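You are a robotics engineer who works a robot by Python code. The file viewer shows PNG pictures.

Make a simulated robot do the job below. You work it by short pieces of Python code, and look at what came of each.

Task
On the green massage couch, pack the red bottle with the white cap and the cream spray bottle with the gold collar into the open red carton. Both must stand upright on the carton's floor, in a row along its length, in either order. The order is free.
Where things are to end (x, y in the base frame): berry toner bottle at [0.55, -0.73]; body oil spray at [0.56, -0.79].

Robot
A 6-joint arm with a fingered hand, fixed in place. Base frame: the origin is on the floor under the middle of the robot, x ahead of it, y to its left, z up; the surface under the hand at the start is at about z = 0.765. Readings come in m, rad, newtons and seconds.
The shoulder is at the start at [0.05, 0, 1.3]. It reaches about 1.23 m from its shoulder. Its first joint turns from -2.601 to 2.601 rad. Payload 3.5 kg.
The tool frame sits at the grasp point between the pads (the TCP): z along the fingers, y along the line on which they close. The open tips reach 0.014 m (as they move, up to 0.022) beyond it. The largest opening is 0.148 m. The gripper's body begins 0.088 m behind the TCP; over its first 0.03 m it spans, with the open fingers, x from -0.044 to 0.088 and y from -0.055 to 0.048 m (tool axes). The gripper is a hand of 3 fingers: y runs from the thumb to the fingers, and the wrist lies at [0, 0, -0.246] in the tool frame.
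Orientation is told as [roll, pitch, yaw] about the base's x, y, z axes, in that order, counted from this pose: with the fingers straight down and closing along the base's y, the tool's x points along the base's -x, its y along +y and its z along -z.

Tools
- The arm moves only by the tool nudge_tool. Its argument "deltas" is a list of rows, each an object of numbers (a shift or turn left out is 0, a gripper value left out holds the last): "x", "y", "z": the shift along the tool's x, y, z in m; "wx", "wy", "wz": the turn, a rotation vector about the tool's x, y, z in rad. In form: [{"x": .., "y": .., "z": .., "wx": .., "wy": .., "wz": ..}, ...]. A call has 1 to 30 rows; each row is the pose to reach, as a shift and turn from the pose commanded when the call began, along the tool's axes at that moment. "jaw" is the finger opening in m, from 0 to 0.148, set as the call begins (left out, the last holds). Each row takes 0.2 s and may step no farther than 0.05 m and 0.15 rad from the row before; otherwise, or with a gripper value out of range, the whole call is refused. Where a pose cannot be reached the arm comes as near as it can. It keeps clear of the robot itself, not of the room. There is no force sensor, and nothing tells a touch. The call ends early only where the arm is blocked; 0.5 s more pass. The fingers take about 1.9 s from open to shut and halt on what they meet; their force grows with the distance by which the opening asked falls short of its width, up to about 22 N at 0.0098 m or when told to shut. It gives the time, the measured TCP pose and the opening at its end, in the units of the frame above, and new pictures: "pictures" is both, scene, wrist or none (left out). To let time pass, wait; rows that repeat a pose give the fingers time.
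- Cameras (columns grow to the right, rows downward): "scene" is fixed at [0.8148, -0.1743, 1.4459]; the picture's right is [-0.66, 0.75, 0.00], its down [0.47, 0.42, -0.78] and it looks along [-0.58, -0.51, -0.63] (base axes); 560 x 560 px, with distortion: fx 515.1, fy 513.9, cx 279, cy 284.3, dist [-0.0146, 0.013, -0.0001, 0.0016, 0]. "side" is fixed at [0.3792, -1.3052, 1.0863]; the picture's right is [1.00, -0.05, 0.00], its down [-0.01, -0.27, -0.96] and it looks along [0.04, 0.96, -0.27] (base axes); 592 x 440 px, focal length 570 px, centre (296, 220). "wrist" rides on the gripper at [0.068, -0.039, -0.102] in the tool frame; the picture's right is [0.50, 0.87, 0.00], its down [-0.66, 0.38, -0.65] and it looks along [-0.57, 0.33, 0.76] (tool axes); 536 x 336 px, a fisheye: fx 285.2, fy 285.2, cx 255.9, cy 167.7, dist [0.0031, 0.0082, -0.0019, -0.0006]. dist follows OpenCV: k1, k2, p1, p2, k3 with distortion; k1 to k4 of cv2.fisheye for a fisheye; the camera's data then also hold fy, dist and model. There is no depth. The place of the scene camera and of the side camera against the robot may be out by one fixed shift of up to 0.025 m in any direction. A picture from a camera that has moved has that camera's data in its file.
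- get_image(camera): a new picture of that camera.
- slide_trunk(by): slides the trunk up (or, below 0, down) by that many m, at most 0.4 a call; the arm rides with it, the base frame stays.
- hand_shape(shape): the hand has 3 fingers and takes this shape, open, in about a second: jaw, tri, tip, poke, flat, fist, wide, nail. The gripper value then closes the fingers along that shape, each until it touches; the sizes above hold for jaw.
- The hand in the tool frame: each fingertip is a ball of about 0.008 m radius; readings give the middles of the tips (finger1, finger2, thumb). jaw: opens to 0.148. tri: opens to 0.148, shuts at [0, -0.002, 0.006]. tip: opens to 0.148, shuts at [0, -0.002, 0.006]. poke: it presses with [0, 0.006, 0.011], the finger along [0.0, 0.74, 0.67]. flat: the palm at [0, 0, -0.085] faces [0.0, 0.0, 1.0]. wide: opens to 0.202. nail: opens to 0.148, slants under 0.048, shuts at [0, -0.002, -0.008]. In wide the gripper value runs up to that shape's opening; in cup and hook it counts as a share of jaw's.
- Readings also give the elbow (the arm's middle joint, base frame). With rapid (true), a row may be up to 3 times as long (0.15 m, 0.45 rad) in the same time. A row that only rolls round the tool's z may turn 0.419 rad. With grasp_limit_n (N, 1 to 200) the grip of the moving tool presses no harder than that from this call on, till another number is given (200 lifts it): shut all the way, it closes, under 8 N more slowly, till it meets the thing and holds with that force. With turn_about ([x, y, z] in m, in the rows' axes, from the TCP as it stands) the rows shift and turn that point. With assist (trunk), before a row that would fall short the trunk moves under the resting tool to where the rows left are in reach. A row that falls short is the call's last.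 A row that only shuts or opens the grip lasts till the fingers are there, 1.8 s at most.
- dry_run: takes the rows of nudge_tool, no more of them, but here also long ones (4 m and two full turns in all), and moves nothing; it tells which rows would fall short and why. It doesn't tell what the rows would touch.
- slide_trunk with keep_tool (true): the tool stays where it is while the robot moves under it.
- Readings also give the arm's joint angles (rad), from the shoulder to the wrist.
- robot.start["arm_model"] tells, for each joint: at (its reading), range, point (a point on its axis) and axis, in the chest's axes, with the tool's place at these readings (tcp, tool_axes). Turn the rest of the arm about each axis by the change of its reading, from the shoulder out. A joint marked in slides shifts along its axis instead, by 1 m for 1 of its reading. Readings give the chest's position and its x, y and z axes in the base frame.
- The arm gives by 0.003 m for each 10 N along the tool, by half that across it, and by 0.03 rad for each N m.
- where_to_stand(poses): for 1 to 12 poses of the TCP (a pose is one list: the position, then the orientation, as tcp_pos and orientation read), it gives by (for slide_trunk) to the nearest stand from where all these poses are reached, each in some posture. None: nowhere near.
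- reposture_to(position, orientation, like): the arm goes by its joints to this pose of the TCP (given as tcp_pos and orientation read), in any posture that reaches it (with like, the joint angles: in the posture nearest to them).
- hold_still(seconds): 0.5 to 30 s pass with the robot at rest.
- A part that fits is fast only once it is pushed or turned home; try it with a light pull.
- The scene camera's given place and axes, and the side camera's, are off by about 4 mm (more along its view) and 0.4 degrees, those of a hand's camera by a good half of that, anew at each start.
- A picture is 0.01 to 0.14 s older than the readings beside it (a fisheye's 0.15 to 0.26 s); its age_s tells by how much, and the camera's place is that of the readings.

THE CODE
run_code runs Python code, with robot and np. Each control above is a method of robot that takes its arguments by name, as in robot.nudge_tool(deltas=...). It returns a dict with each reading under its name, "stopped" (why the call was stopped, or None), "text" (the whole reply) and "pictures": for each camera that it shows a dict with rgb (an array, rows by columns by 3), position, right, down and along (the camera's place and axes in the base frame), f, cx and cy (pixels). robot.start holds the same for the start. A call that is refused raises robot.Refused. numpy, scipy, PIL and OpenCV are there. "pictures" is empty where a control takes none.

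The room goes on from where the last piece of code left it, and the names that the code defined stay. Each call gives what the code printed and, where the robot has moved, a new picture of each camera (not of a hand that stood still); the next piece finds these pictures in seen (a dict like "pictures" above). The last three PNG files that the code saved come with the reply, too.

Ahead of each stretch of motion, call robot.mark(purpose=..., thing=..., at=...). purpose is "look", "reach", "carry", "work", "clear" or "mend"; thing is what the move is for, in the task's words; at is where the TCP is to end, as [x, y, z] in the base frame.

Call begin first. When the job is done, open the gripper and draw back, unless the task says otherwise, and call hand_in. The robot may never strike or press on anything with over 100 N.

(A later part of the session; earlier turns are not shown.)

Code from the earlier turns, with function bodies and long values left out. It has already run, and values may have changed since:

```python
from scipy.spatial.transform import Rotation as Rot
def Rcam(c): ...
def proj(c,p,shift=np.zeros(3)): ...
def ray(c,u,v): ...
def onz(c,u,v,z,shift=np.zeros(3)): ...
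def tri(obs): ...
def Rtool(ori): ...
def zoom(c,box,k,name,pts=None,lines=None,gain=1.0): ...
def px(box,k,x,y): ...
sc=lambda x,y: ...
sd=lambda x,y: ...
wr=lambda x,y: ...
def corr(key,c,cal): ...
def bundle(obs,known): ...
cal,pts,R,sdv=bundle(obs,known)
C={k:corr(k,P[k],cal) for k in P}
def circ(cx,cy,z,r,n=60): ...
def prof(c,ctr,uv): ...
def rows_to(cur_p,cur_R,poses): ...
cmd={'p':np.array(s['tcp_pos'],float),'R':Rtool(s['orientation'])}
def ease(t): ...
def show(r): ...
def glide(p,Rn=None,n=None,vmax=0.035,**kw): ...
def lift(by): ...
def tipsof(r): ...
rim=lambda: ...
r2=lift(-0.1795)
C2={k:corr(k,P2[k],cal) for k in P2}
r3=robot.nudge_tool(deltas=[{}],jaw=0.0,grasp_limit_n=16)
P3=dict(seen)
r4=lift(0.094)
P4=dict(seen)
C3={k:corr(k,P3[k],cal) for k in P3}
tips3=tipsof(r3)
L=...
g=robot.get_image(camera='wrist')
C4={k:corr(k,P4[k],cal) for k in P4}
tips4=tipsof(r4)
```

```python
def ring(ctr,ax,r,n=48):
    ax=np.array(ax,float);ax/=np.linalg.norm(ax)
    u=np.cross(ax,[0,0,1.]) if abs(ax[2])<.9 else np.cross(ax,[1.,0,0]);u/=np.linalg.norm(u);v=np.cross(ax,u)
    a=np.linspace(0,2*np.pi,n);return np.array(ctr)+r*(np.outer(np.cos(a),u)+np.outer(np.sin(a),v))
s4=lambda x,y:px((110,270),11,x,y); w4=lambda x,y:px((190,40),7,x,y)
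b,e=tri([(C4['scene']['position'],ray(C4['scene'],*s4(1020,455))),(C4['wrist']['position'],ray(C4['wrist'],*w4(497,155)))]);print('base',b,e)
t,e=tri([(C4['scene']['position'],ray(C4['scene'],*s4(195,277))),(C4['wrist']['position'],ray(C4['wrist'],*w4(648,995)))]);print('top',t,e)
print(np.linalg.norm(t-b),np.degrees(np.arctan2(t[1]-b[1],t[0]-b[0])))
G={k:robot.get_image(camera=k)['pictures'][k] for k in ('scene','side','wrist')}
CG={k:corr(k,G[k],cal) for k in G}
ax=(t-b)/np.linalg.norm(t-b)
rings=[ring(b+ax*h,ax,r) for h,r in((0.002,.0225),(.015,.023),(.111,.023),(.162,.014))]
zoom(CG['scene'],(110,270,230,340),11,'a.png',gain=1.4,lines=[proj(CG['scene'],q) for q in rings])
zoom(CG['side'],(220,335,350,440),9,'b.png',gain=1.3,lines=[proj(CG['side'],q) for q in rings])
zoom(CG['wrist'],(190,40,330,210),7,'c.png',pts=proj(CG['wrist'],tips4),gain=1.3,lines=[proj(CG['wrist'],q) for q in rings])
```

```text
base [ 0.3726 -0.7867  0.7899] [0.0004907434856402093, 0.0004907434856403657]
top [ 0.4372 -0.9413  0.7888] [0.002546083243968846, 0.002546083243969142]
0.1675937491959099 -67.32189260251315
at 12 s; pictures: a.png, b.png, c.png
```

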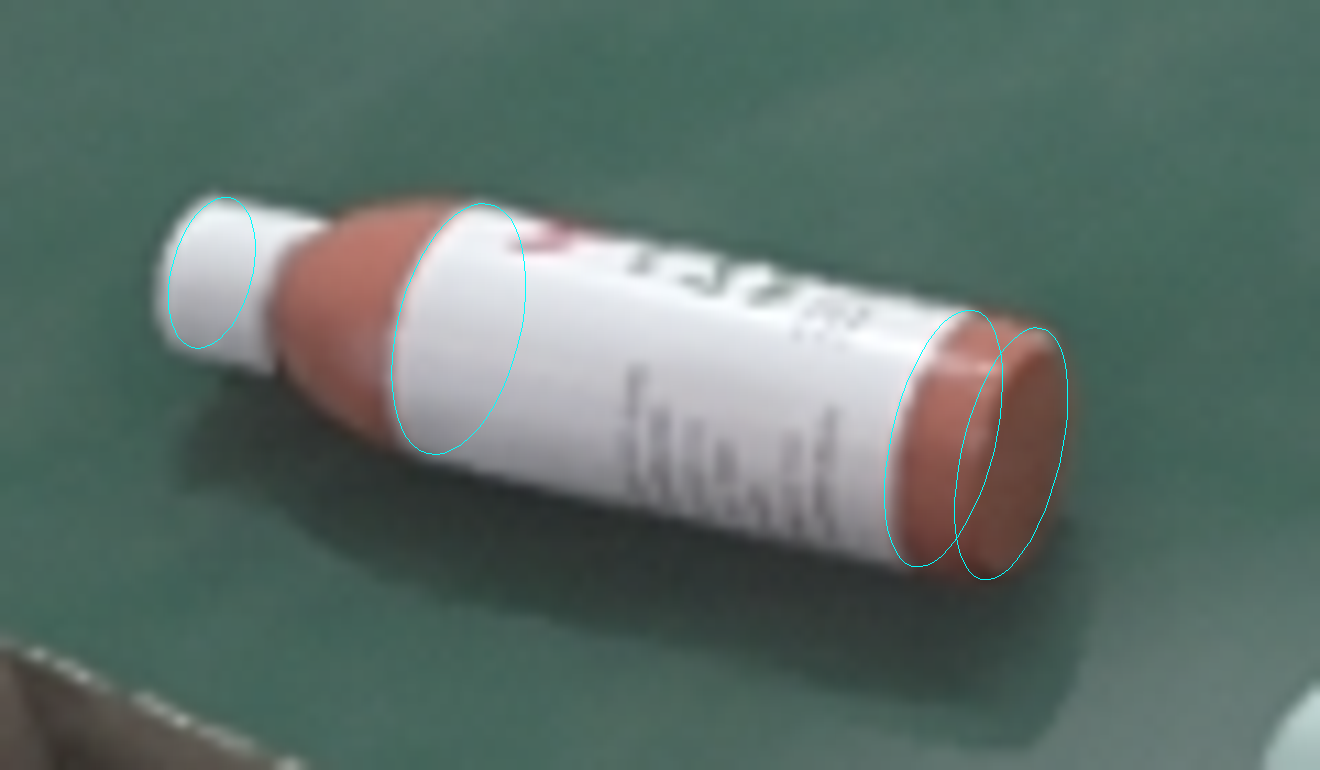

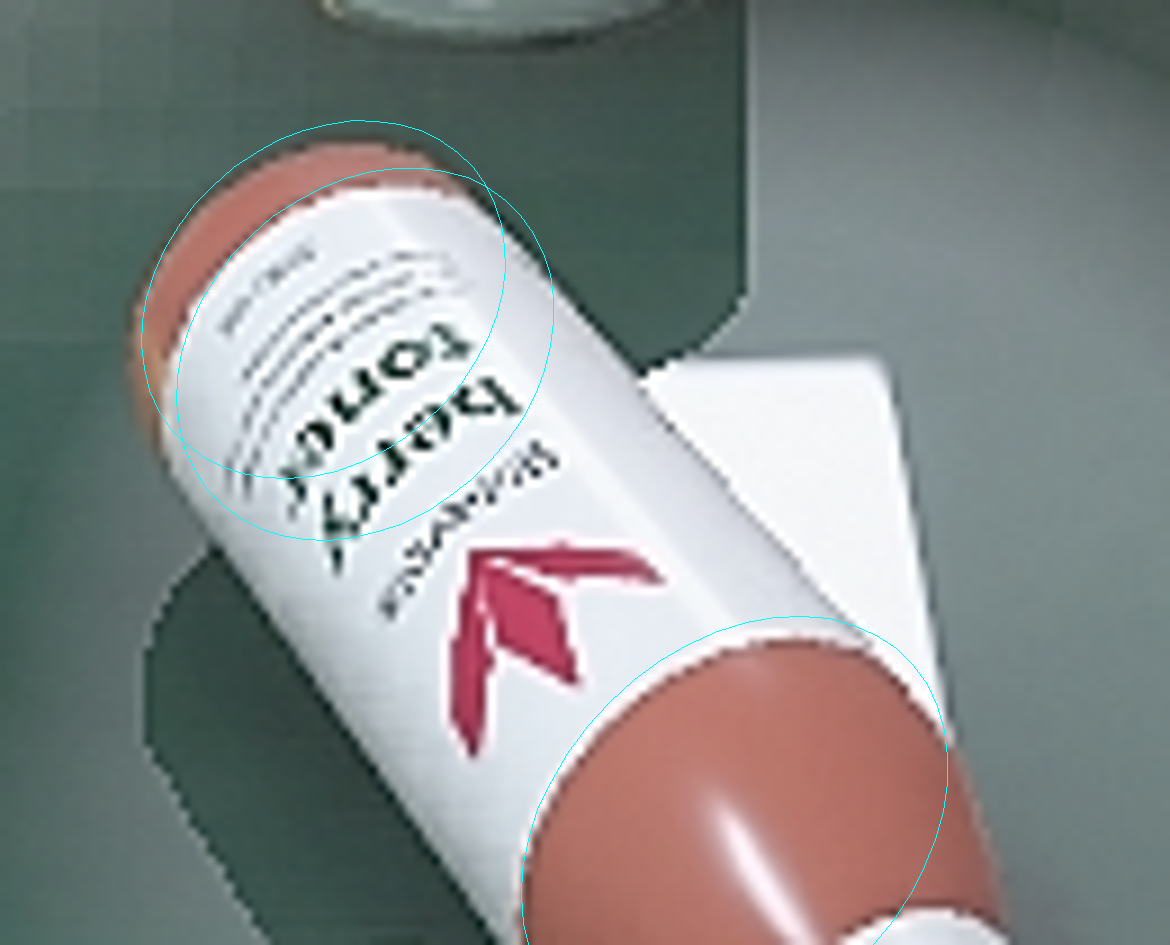

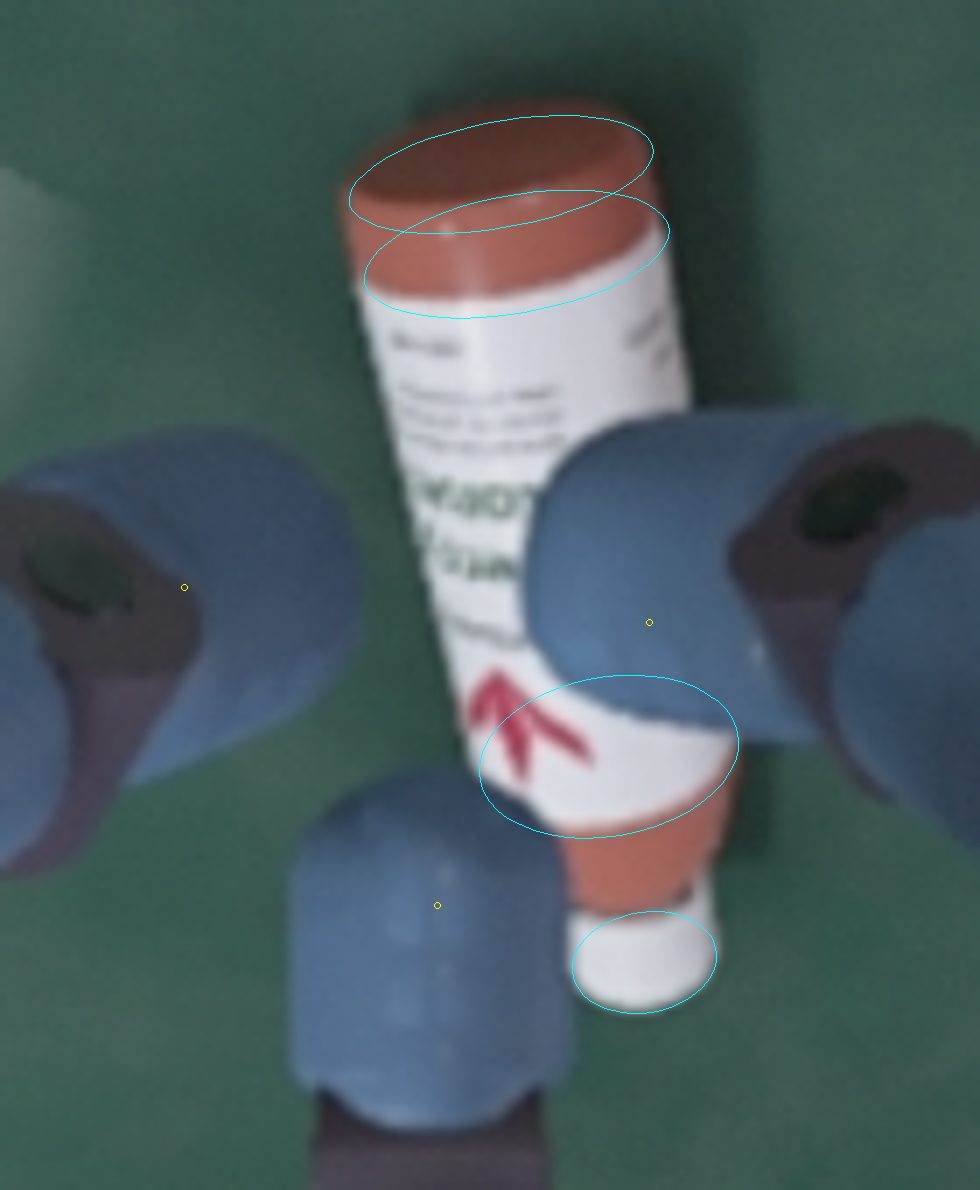

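```python
for uv in [(150,185),(250,235),(350,285),(425,320),(443,345),(430,385),(380,445),(300,520)]:
    print(uv,onz(C['scene'],*uv,0.765))
W=0.246
wr2=np.array(r2['tcp_pos'])+[0,0,W]
az=np.arctan2(wr2[1],wr2[0]-.05);u=np.array([np.cos(az),np.sin(az),0]);v=np.array([-u[1],u[0],0]);sh=np.array([.05,0,wr2[2]])
def boxl(dist,hw,hh): return np.array([sh+u*dist+v*a+np.array([0,0,b_]) for a,b_ in((hw,hh),(hw,-hh),(-hw,-hh),(-hw,hh),(hw,hh))])
LL=[boxl(d,.045,.045) for d in(0.2,0.3,0.4,0.5,0.6,0.7,0.826)]
zoom(C2['scene'],(150,90,560,280),3,'a.png',lines=[proj(C2['scene'],q) for q in LL],gain=1.6)
zoom(C2['side'],(0,0,320,220),4,'b.png',lines=[proj(C2['side'],q) for q in LL],gain=1.6)
```

```text
(150, 185) [ 0.0979 -1.3082  0.765 ]
(250, 235) [ 0.097  -0.9249  0.765 ]
(350, 285) [ 0.0963 -0.6346  0.765 ]
(425, 320) [ 0.0896 -0.4623  0.765 ]
(443, 345) [ 0.1283 -0.404   0.765 ]
(430, 385) [ 0.229  -0.3762  0.765 ]
(380, 445) [ 0.3848 -0.3767  0.765 ]
(300, 520) [ 0.5554 -0.3949  0.765 ]
at 12 s; pictures: a.png, b.png
```

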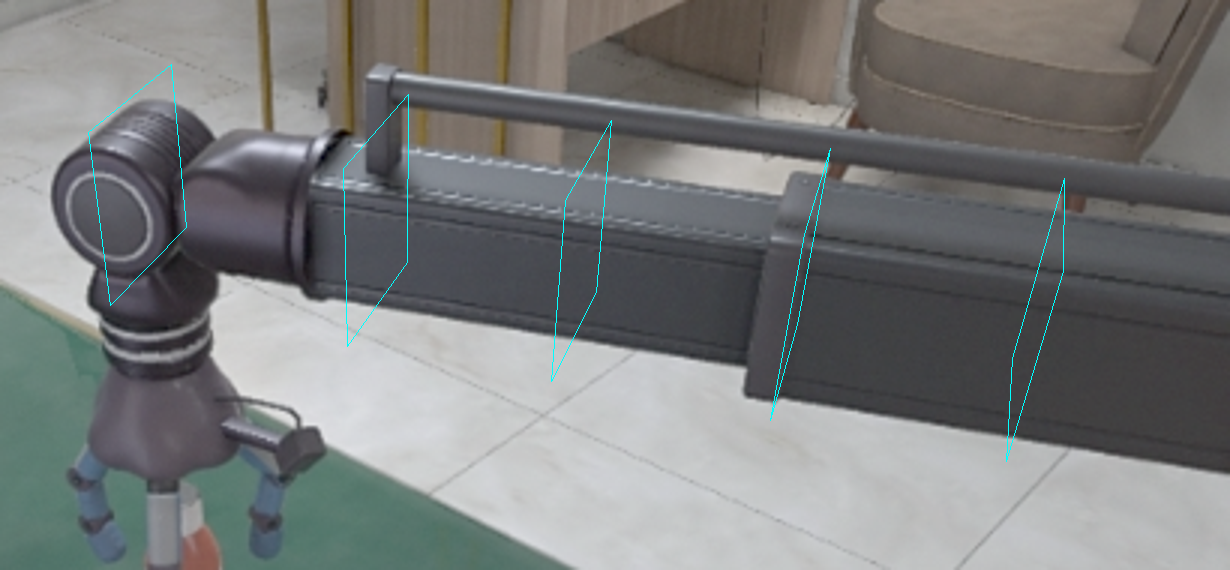

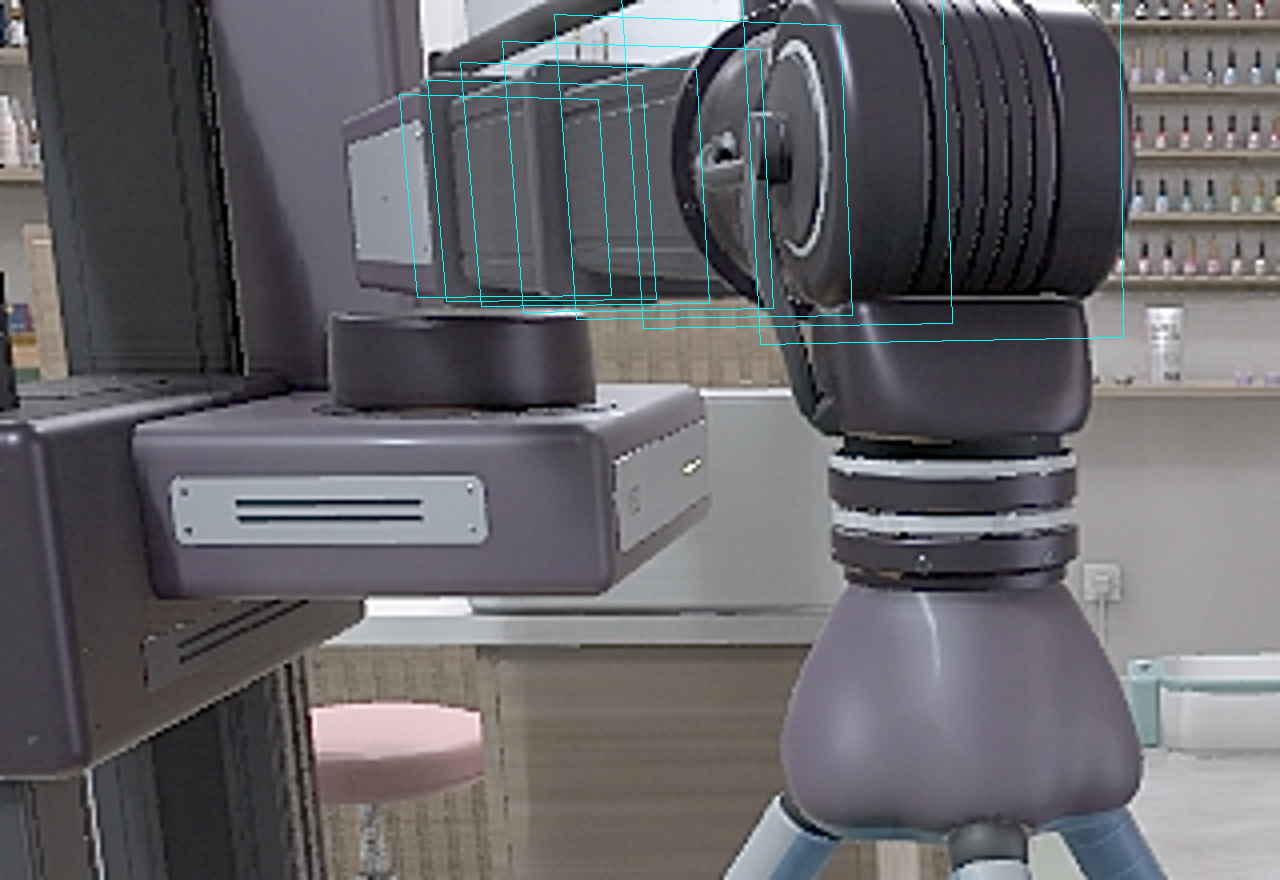

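```python
SH=np.array([.0506,0.0002])
def pose_of(q):
    az,Rw,th,ps,zw=q
    u=np.array([np.cos(az),np.sin(az),0]);e=np.array([0,0,1.])
    z=u*np.cos(th)-e*np.sin(th);x=u*np.sin(th)+e*np.cos(th)
    Rm=np.c_[x,np.cross(z,x),z]@Rot.from_rotvec([0,0,ps]).as_matrix()
    return np.array([SH[0],SH[1],zw])+Rw*u+W*z,Rm
def q_of(p,Rm):
    w=np.array(p)-W*Rm[:,2];az=np.arctan2(w[1]-SH[1],w[0]-SH[0]);u=np.array([np.cos(az),np.sin(az),0])
    th=np.arctan2(-Rm[2,2],Rm[:,2]@u)
    Rb=pose_of([az,0,th,0,0])[1];M=Rb.T@Rm
    return np.array([az,np.hypot(*(w[:2]-SH)),th,np.arctan2(M[1,0],M[0,0]),w[2]])
def q_for(xy,th,ps,zw):
    d=np.array(xy)-SH
    return np.array([np.arctan2(d[1],d[0]),np.linalg.norm(d)-W*np.cos(th),th,ps,zw])
def trap(n,k=3):
    v=np.minimum(1,np.minimum(np.arange(1,n+1),np.arange(n,0,-1))/(k+1.));return np.cumsum(v)/v.sum()
def plan_q(q1,vmax=.04,wmax=.145):
    q0=q_of(cmd['p'],cmd['R'])
    for n in range(1,31):
        ps=[pose_of(q0+(q1-q0)*t) for t in trap(n)];al=[(cmd['p'],cmd['R'])]+ps
        if all(np.linalg.norm(b_[0]-a_[0])<=vmax and Rot.from_matrix(a_[1].T@b_[1]).magnitude()<=wmax for a_,b_ in zip(al,al[1:])): return ps
    raise ValueError
def go_q(q1,dry=False,vmax=.04,wmax=.145,**kw):
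    ps=plan_q(q1,vmax,wmax);rows=rows_to(cmd['p'],cmd['R'],ps)
    if dry: print(len(rows),robot.dry_run(deltas=rows)['text']);return
    r=robot.nudge_tool(deltas=rows,**kw);cmd['p'],cmd['R']=ps[-1];show(r);return r
bL=np.array([.3715,-.7855,.788]);azb=np.radians(-67.4);aL=np.array([np.cos(azb),np.sin(azb),0])
pk=bL+.073*aL+.010*np.cross([0,0,-1.],aL)
q0=q_of(cmd['p'],cmd['R']);print(np.degrees(q0[[0,2,3]]),q0,cmd['p'])
qp=q_for(pk[:2],np.radians(96),0,q0[4]);qp[3]=qp[0]-azb
print(pose_of(qp))
go_q(qp,dry=True)
robot.mark(purpose='mend',thing='red bottle with the white cap',at=[float(pk[0]),float(pk[1]),.787])
r5=go_q(qp,jaw=0.102,grasp_limit_n=200)
```

```text
[ -67.9062   90.     -139.9062] [-1.1852  0.8261  1.5708 -2.4418  1.2146] [ 0.3613 -0.7652  0.9686]
(array([ 0.3903, -0.8567,  0.9699]), array([[ 0.3823, -0.9232, -0.0385],
       [-0.9181, -0.3842,  0.0972],
       [-0.1045, -0.0018, -0.9945]]))
20 every row is in reach
fingertips at the last pose, as now bent (base frame): [[0.389, -0.869, 0.963], [0.38, -0.848, 0.965], [0.397, -0.853, 0.964]]
{'stopped': None, 'time': 16.4, 'tcp_pos': [0.3906, -0.8582, 0.9697], 'orientation': [-0.002, -0.104, 1.963], 'gripper_width': 0.1, 'fingertips': [[0.0511, 0.0287, 0.0055], [-0.0517, 0.0295, 0.0061], [-0.0001, -0.0597, 0.0057]], 'joint angles': [1.194, 0.0, 0.253, 0.253, 0.0, -1.676, 1.555]}
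at 16 s; pictures: scene, wrist, side
```

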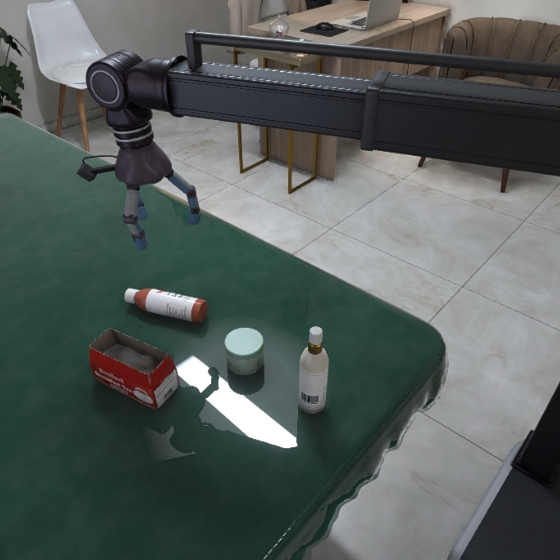

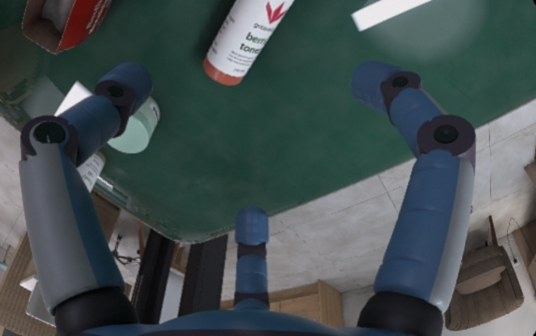

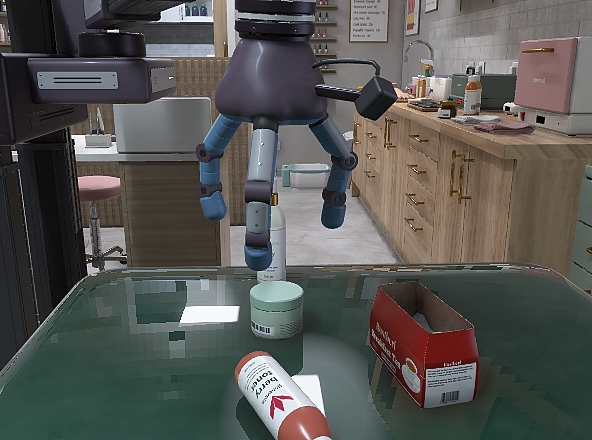

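```python
P5=dict(seen);C5={k:corr(k,P5[k],cal) for k in P5}
ringsL=[ring(bL+aL*h,aL,r) for h,r in((0.002,.0225),(.0135,.023),(.111,.023),(.162,.014))]
tips5=tipsof(r5);land=tips5+[0,0,.787-r5['tcp_pos'][2]]
print(land)
nL=np.cross([0,0,-1.],aL)
print('along',(land-bL)@aL,'across',(land-bL)@nL)
zoom(C5['wrist'],(170,0,330,110),8,'a.png',pts=proj(C5['wrist'],land),gain=1.3,lines=[proj(C5['wrist'],q) for q in ringsL])
zoom(C5['side'],(220,335,350,440),9,'b.png',gain=1.3,lines=[proj(C5['side'],q) for q in ringsL],pts=proj(C5['side'],land))
zoom(C5['scene'],(110,270,230,340),11,'c.png',gain=1.4,lines=[proj(C5['scene'],q) for q in ringsL],pts=proj(C5['scene'],land))
```

```text
[[ 0.3833 -0.9156  0.7762]
 [ 0.3435 -0.8214  0.7862]
 [ 0.4455 -0.8347  0.7815]]
along [0.1246 0.0223 0.0739] across [ 0.0391  0.0397 -0.0494]
at 16 s; pictures: a.png, b.png, c.png
```

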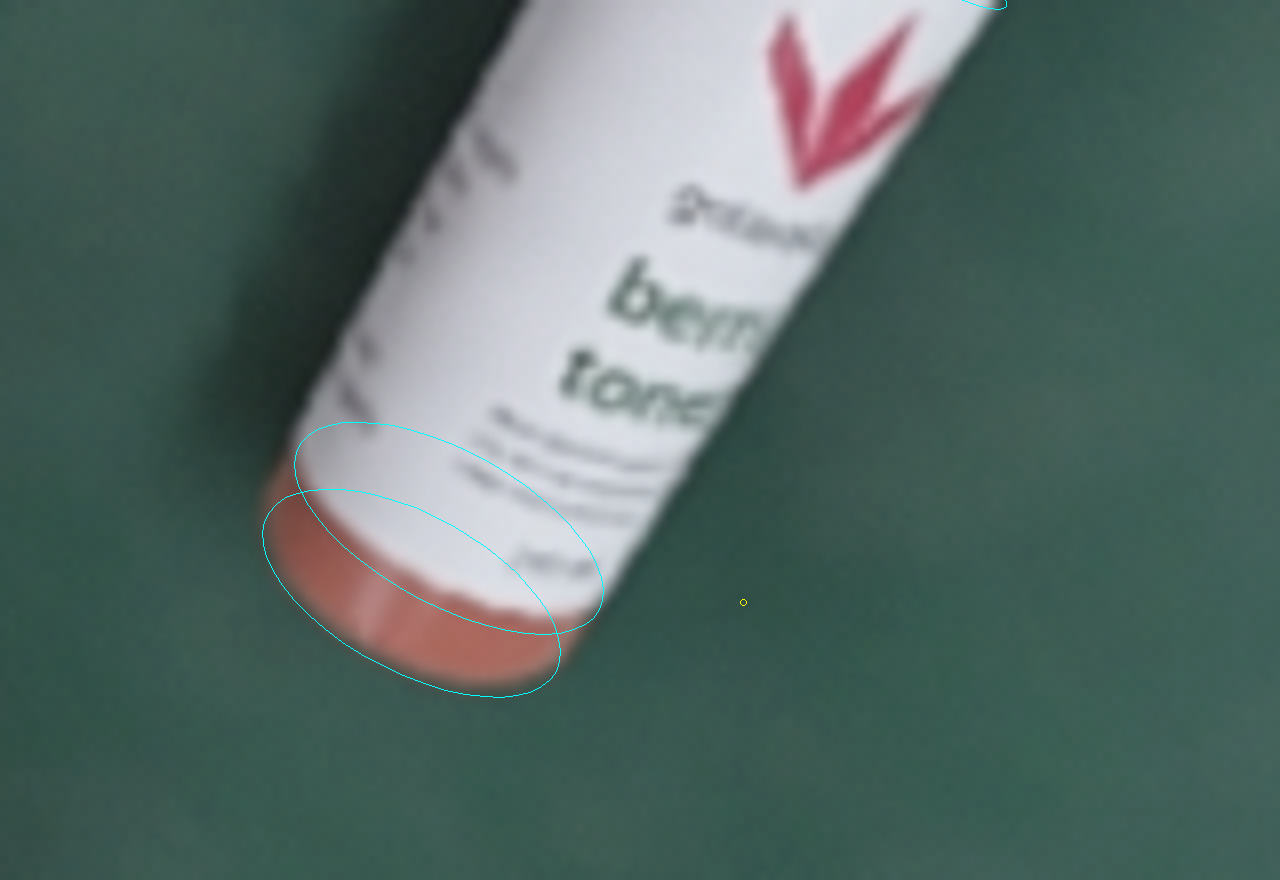

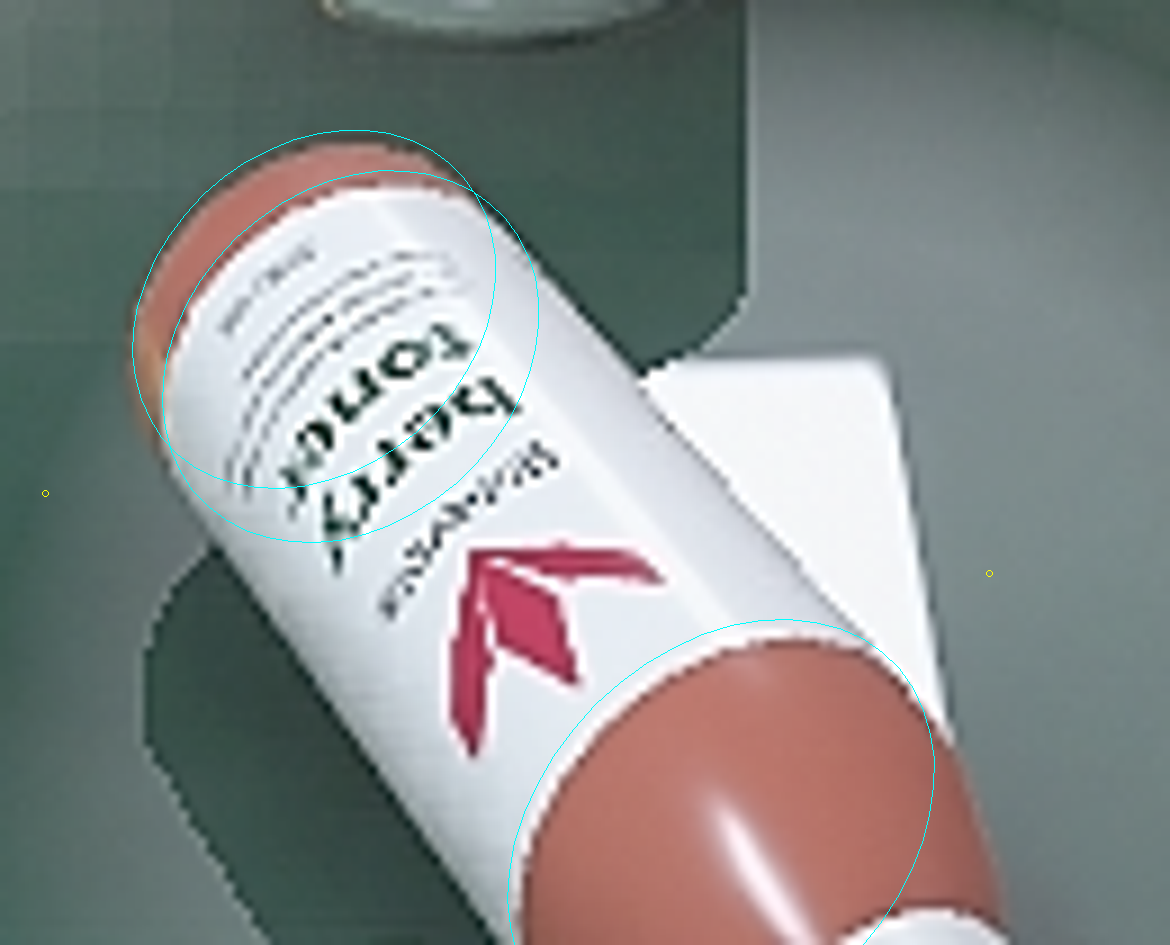

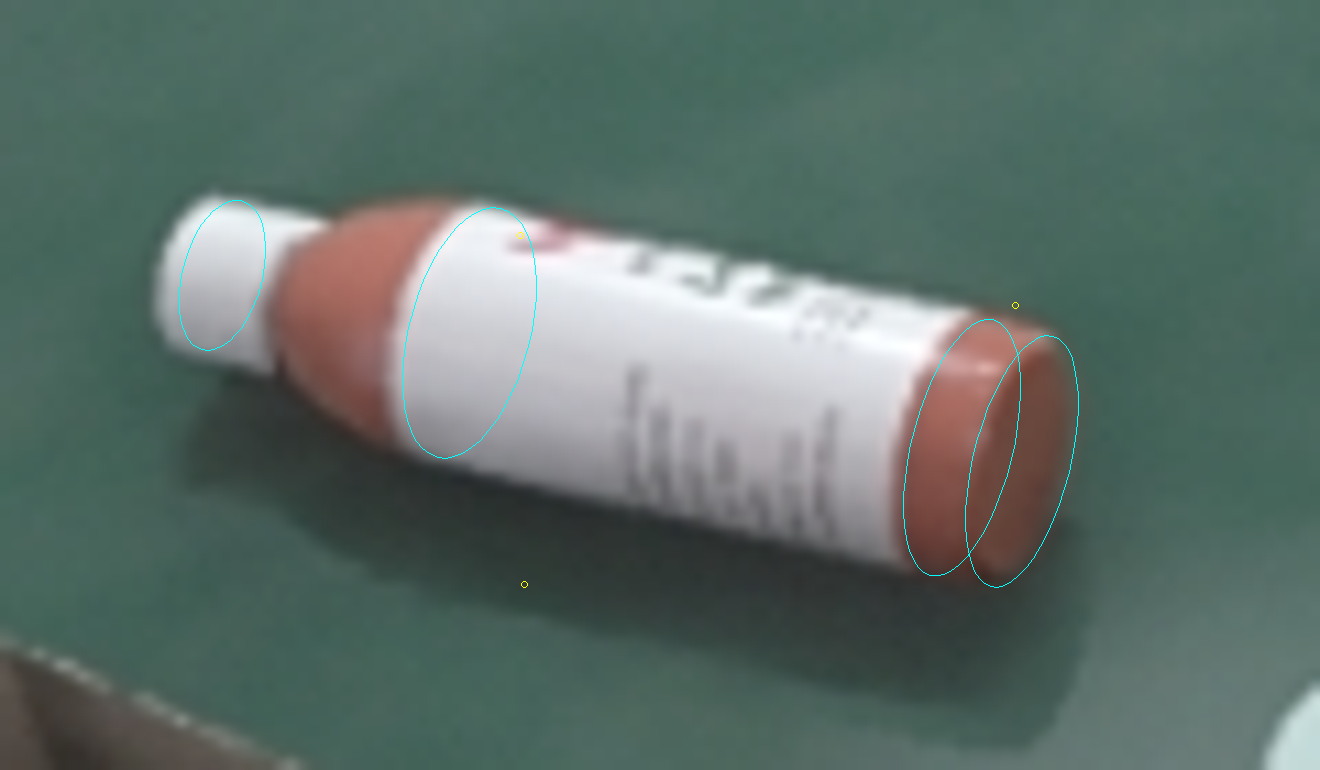

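```python
robot.mark(purpose='mend',thing='red bottle with the white cap',at=[.3905,-.858,.7865])
r6=lift(-0.1835)
```

```text
{'stopped': None, 'time': 18.9, 'tcp_pos': [0.3903, -0.8572, 0.7859], 'orientation': [-0.002, -0.104, 1.965], 'gripper_width': 0.1, 'fingertips': [[0.0511, 0.0287, 0.0055], [-0.0517, 0.0295, 0.0061], [-0.0001, -0.0597, 0.0057]], 'joint angles': [1.192, 0.0, 0.253, 0.253, 0.0, -1.676, 1.555]}
at 19 s; pictures: scene, wrist, side
```

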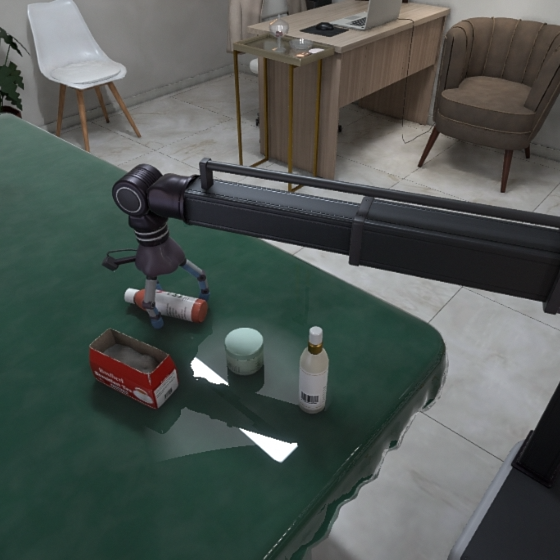

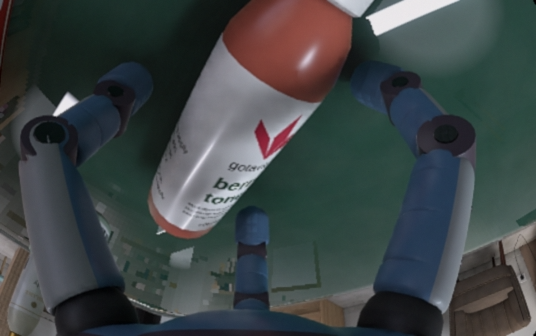

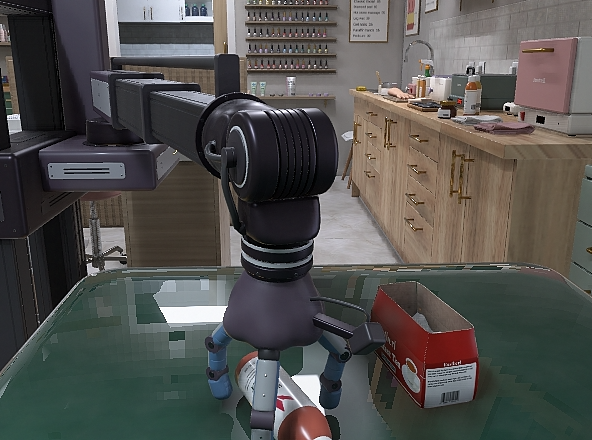

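```python
P6=dict(seen)
robot.mark(purpose='mend',thing='red bottle with the white cap',at=[.3903,-.857,.786])
r7=robot.nudge_tool(deltas=[{}],jaw=0.0);show(r7)
r7b=robot.hold_still(seconds=0.5);show(r7b)
```

```text
{'stopped': None, 'time': 21.1, 'tcp_pos': [0.3901, -0.8572, 0.7863], 'orientation': [-0.002, -0.104, 1.965], 'gripper_width': 0.0559, 'fingertips': [[0.0269, 0.016, 0.006], [-0.0279, 0.0166, 0.0062], [-0.0011, -0.0412, 0.0061]], 'joint angles': [1.194, 0.0, 0.253, 0.253, 0.0, -1.676, 1.555]}
{'stopped': None, 'time': 21.6, 'tcp_pos': [0.3902, -0.8573, 0.7863], 'orientation': [-0.002, -0.104, 1.965], 'gripper_width': 0.05, 'fingertips': [[0.0212, 0.0128, 0.0064], [-0.0233, 0.0138, 0.0069], [-0.0003, -0.0438, 0.0059]], 'joint angles': [1.192, 0.0, 0.253, 0.253, 0.0, -1.676, 1.555]}
at 22 s; pictures: scene, wrist, side
```

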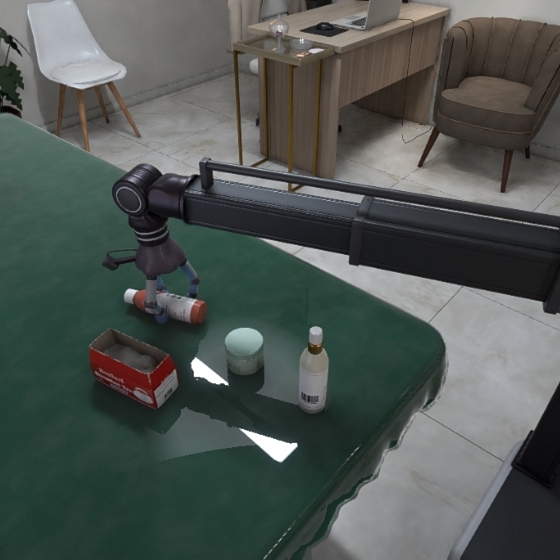

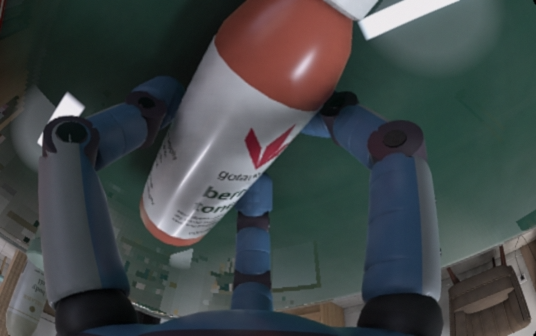

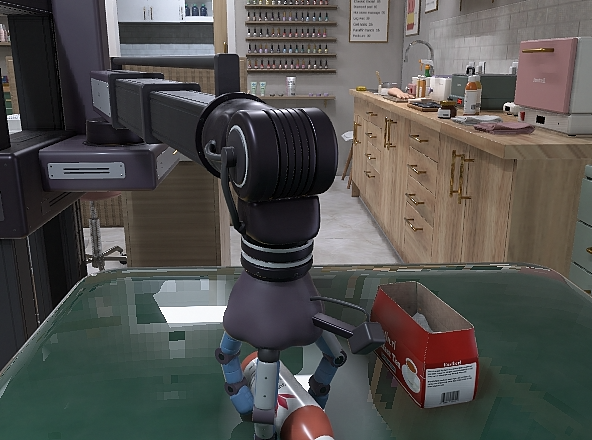

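```python
P7=dict(seen)
prev=np.array(r7b['fingertips'])
for i in range(6):
    r=robot.hold_still(seconds=0.5);f=np.array(r['fingertips']);print(r['time'],r['gripper_width'],f.ravel())
    if np.abs(f-prev).max()<0.0006: break
    prev=f
r8=r
```

```text
22.1 0.0484 [ 0.0163  0.0114  0.0074 -0.018   0.0125  0.006  -0.0002 -0.0458  0.0053]
22.6 0.0463 [ 0.0114  0.0091  0.008  -0.0188  0.0111  0.0056 -0.0008 -0.0469  0.0064]
23.1 0.0447 [ 0.0011  0.007   0.0042 -0.0104  0.0068  0.0008  0.     -0.0458  0.0056]
23.6 0.0433 [ 0.0011  0.007   0.0042 -0.0104  0.0068  0.0008 -0.0003 -0.045   0.0067]
24.1 0.043 [ 0.0011  0.007   0.0042 -0.0087  0.0069  0.0019 -0.0003 -0.045   0.0067]
24.6 0.043 [ 0.0011  0.007   0.0042 -0.0087  0.0069  0.0019 -0.0003 -0.045   0.0067]
at 25 s; pictures: scene, wrist, side
```

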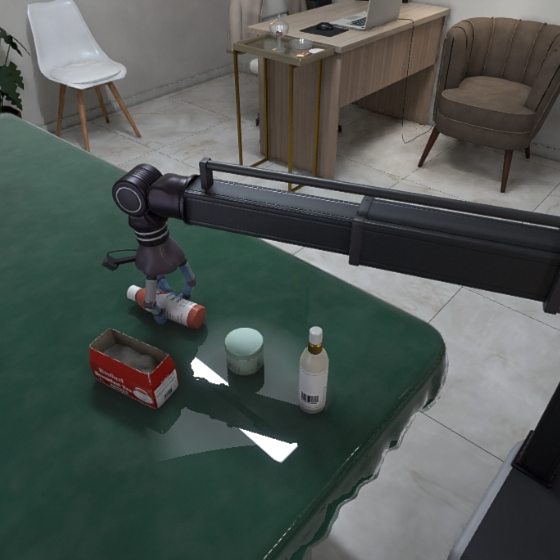

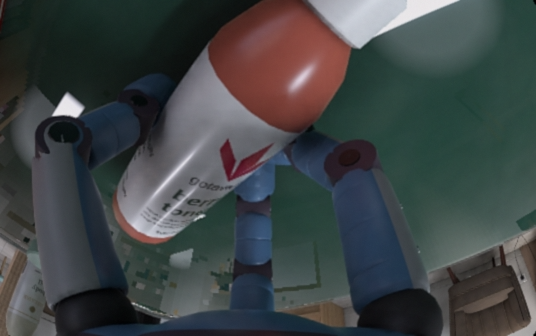

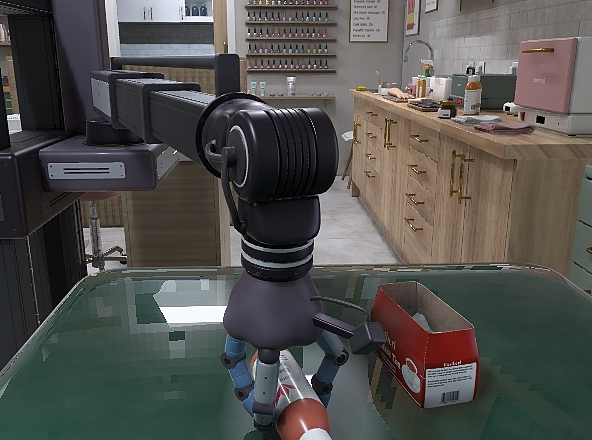

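```python
P8=dict(seen);C8={k:corr(k,P8[k],cal) for k in P8}
tips8=tipsof(r8);print(tips8,r8['tcp_pos'])
zoom(C8['wrist'],(20,0,450,300),3,'a.png',pts=proj(C8['wrist'],tips8),gain=1.4)
zoom(C8['side'],(200,310,370,440),8,'b.png',gain=1.5,pts=proj(C8['side'],tips8))
zoom(C8['scene'],(110,255,230,340),11,'c.png',gain=1.5,pts=proj(C8['scene'],tips8))
```

```text
[[ 0.3841 -0.8605  0.7819]
 [ 0.3805 -0.8517  0.7852]
 [ 0.4315 -0.839   0.7797]] [0.3903, -0.8572, 0.7862]
at 25 s; pictures: a.png, b.png, c.png
```

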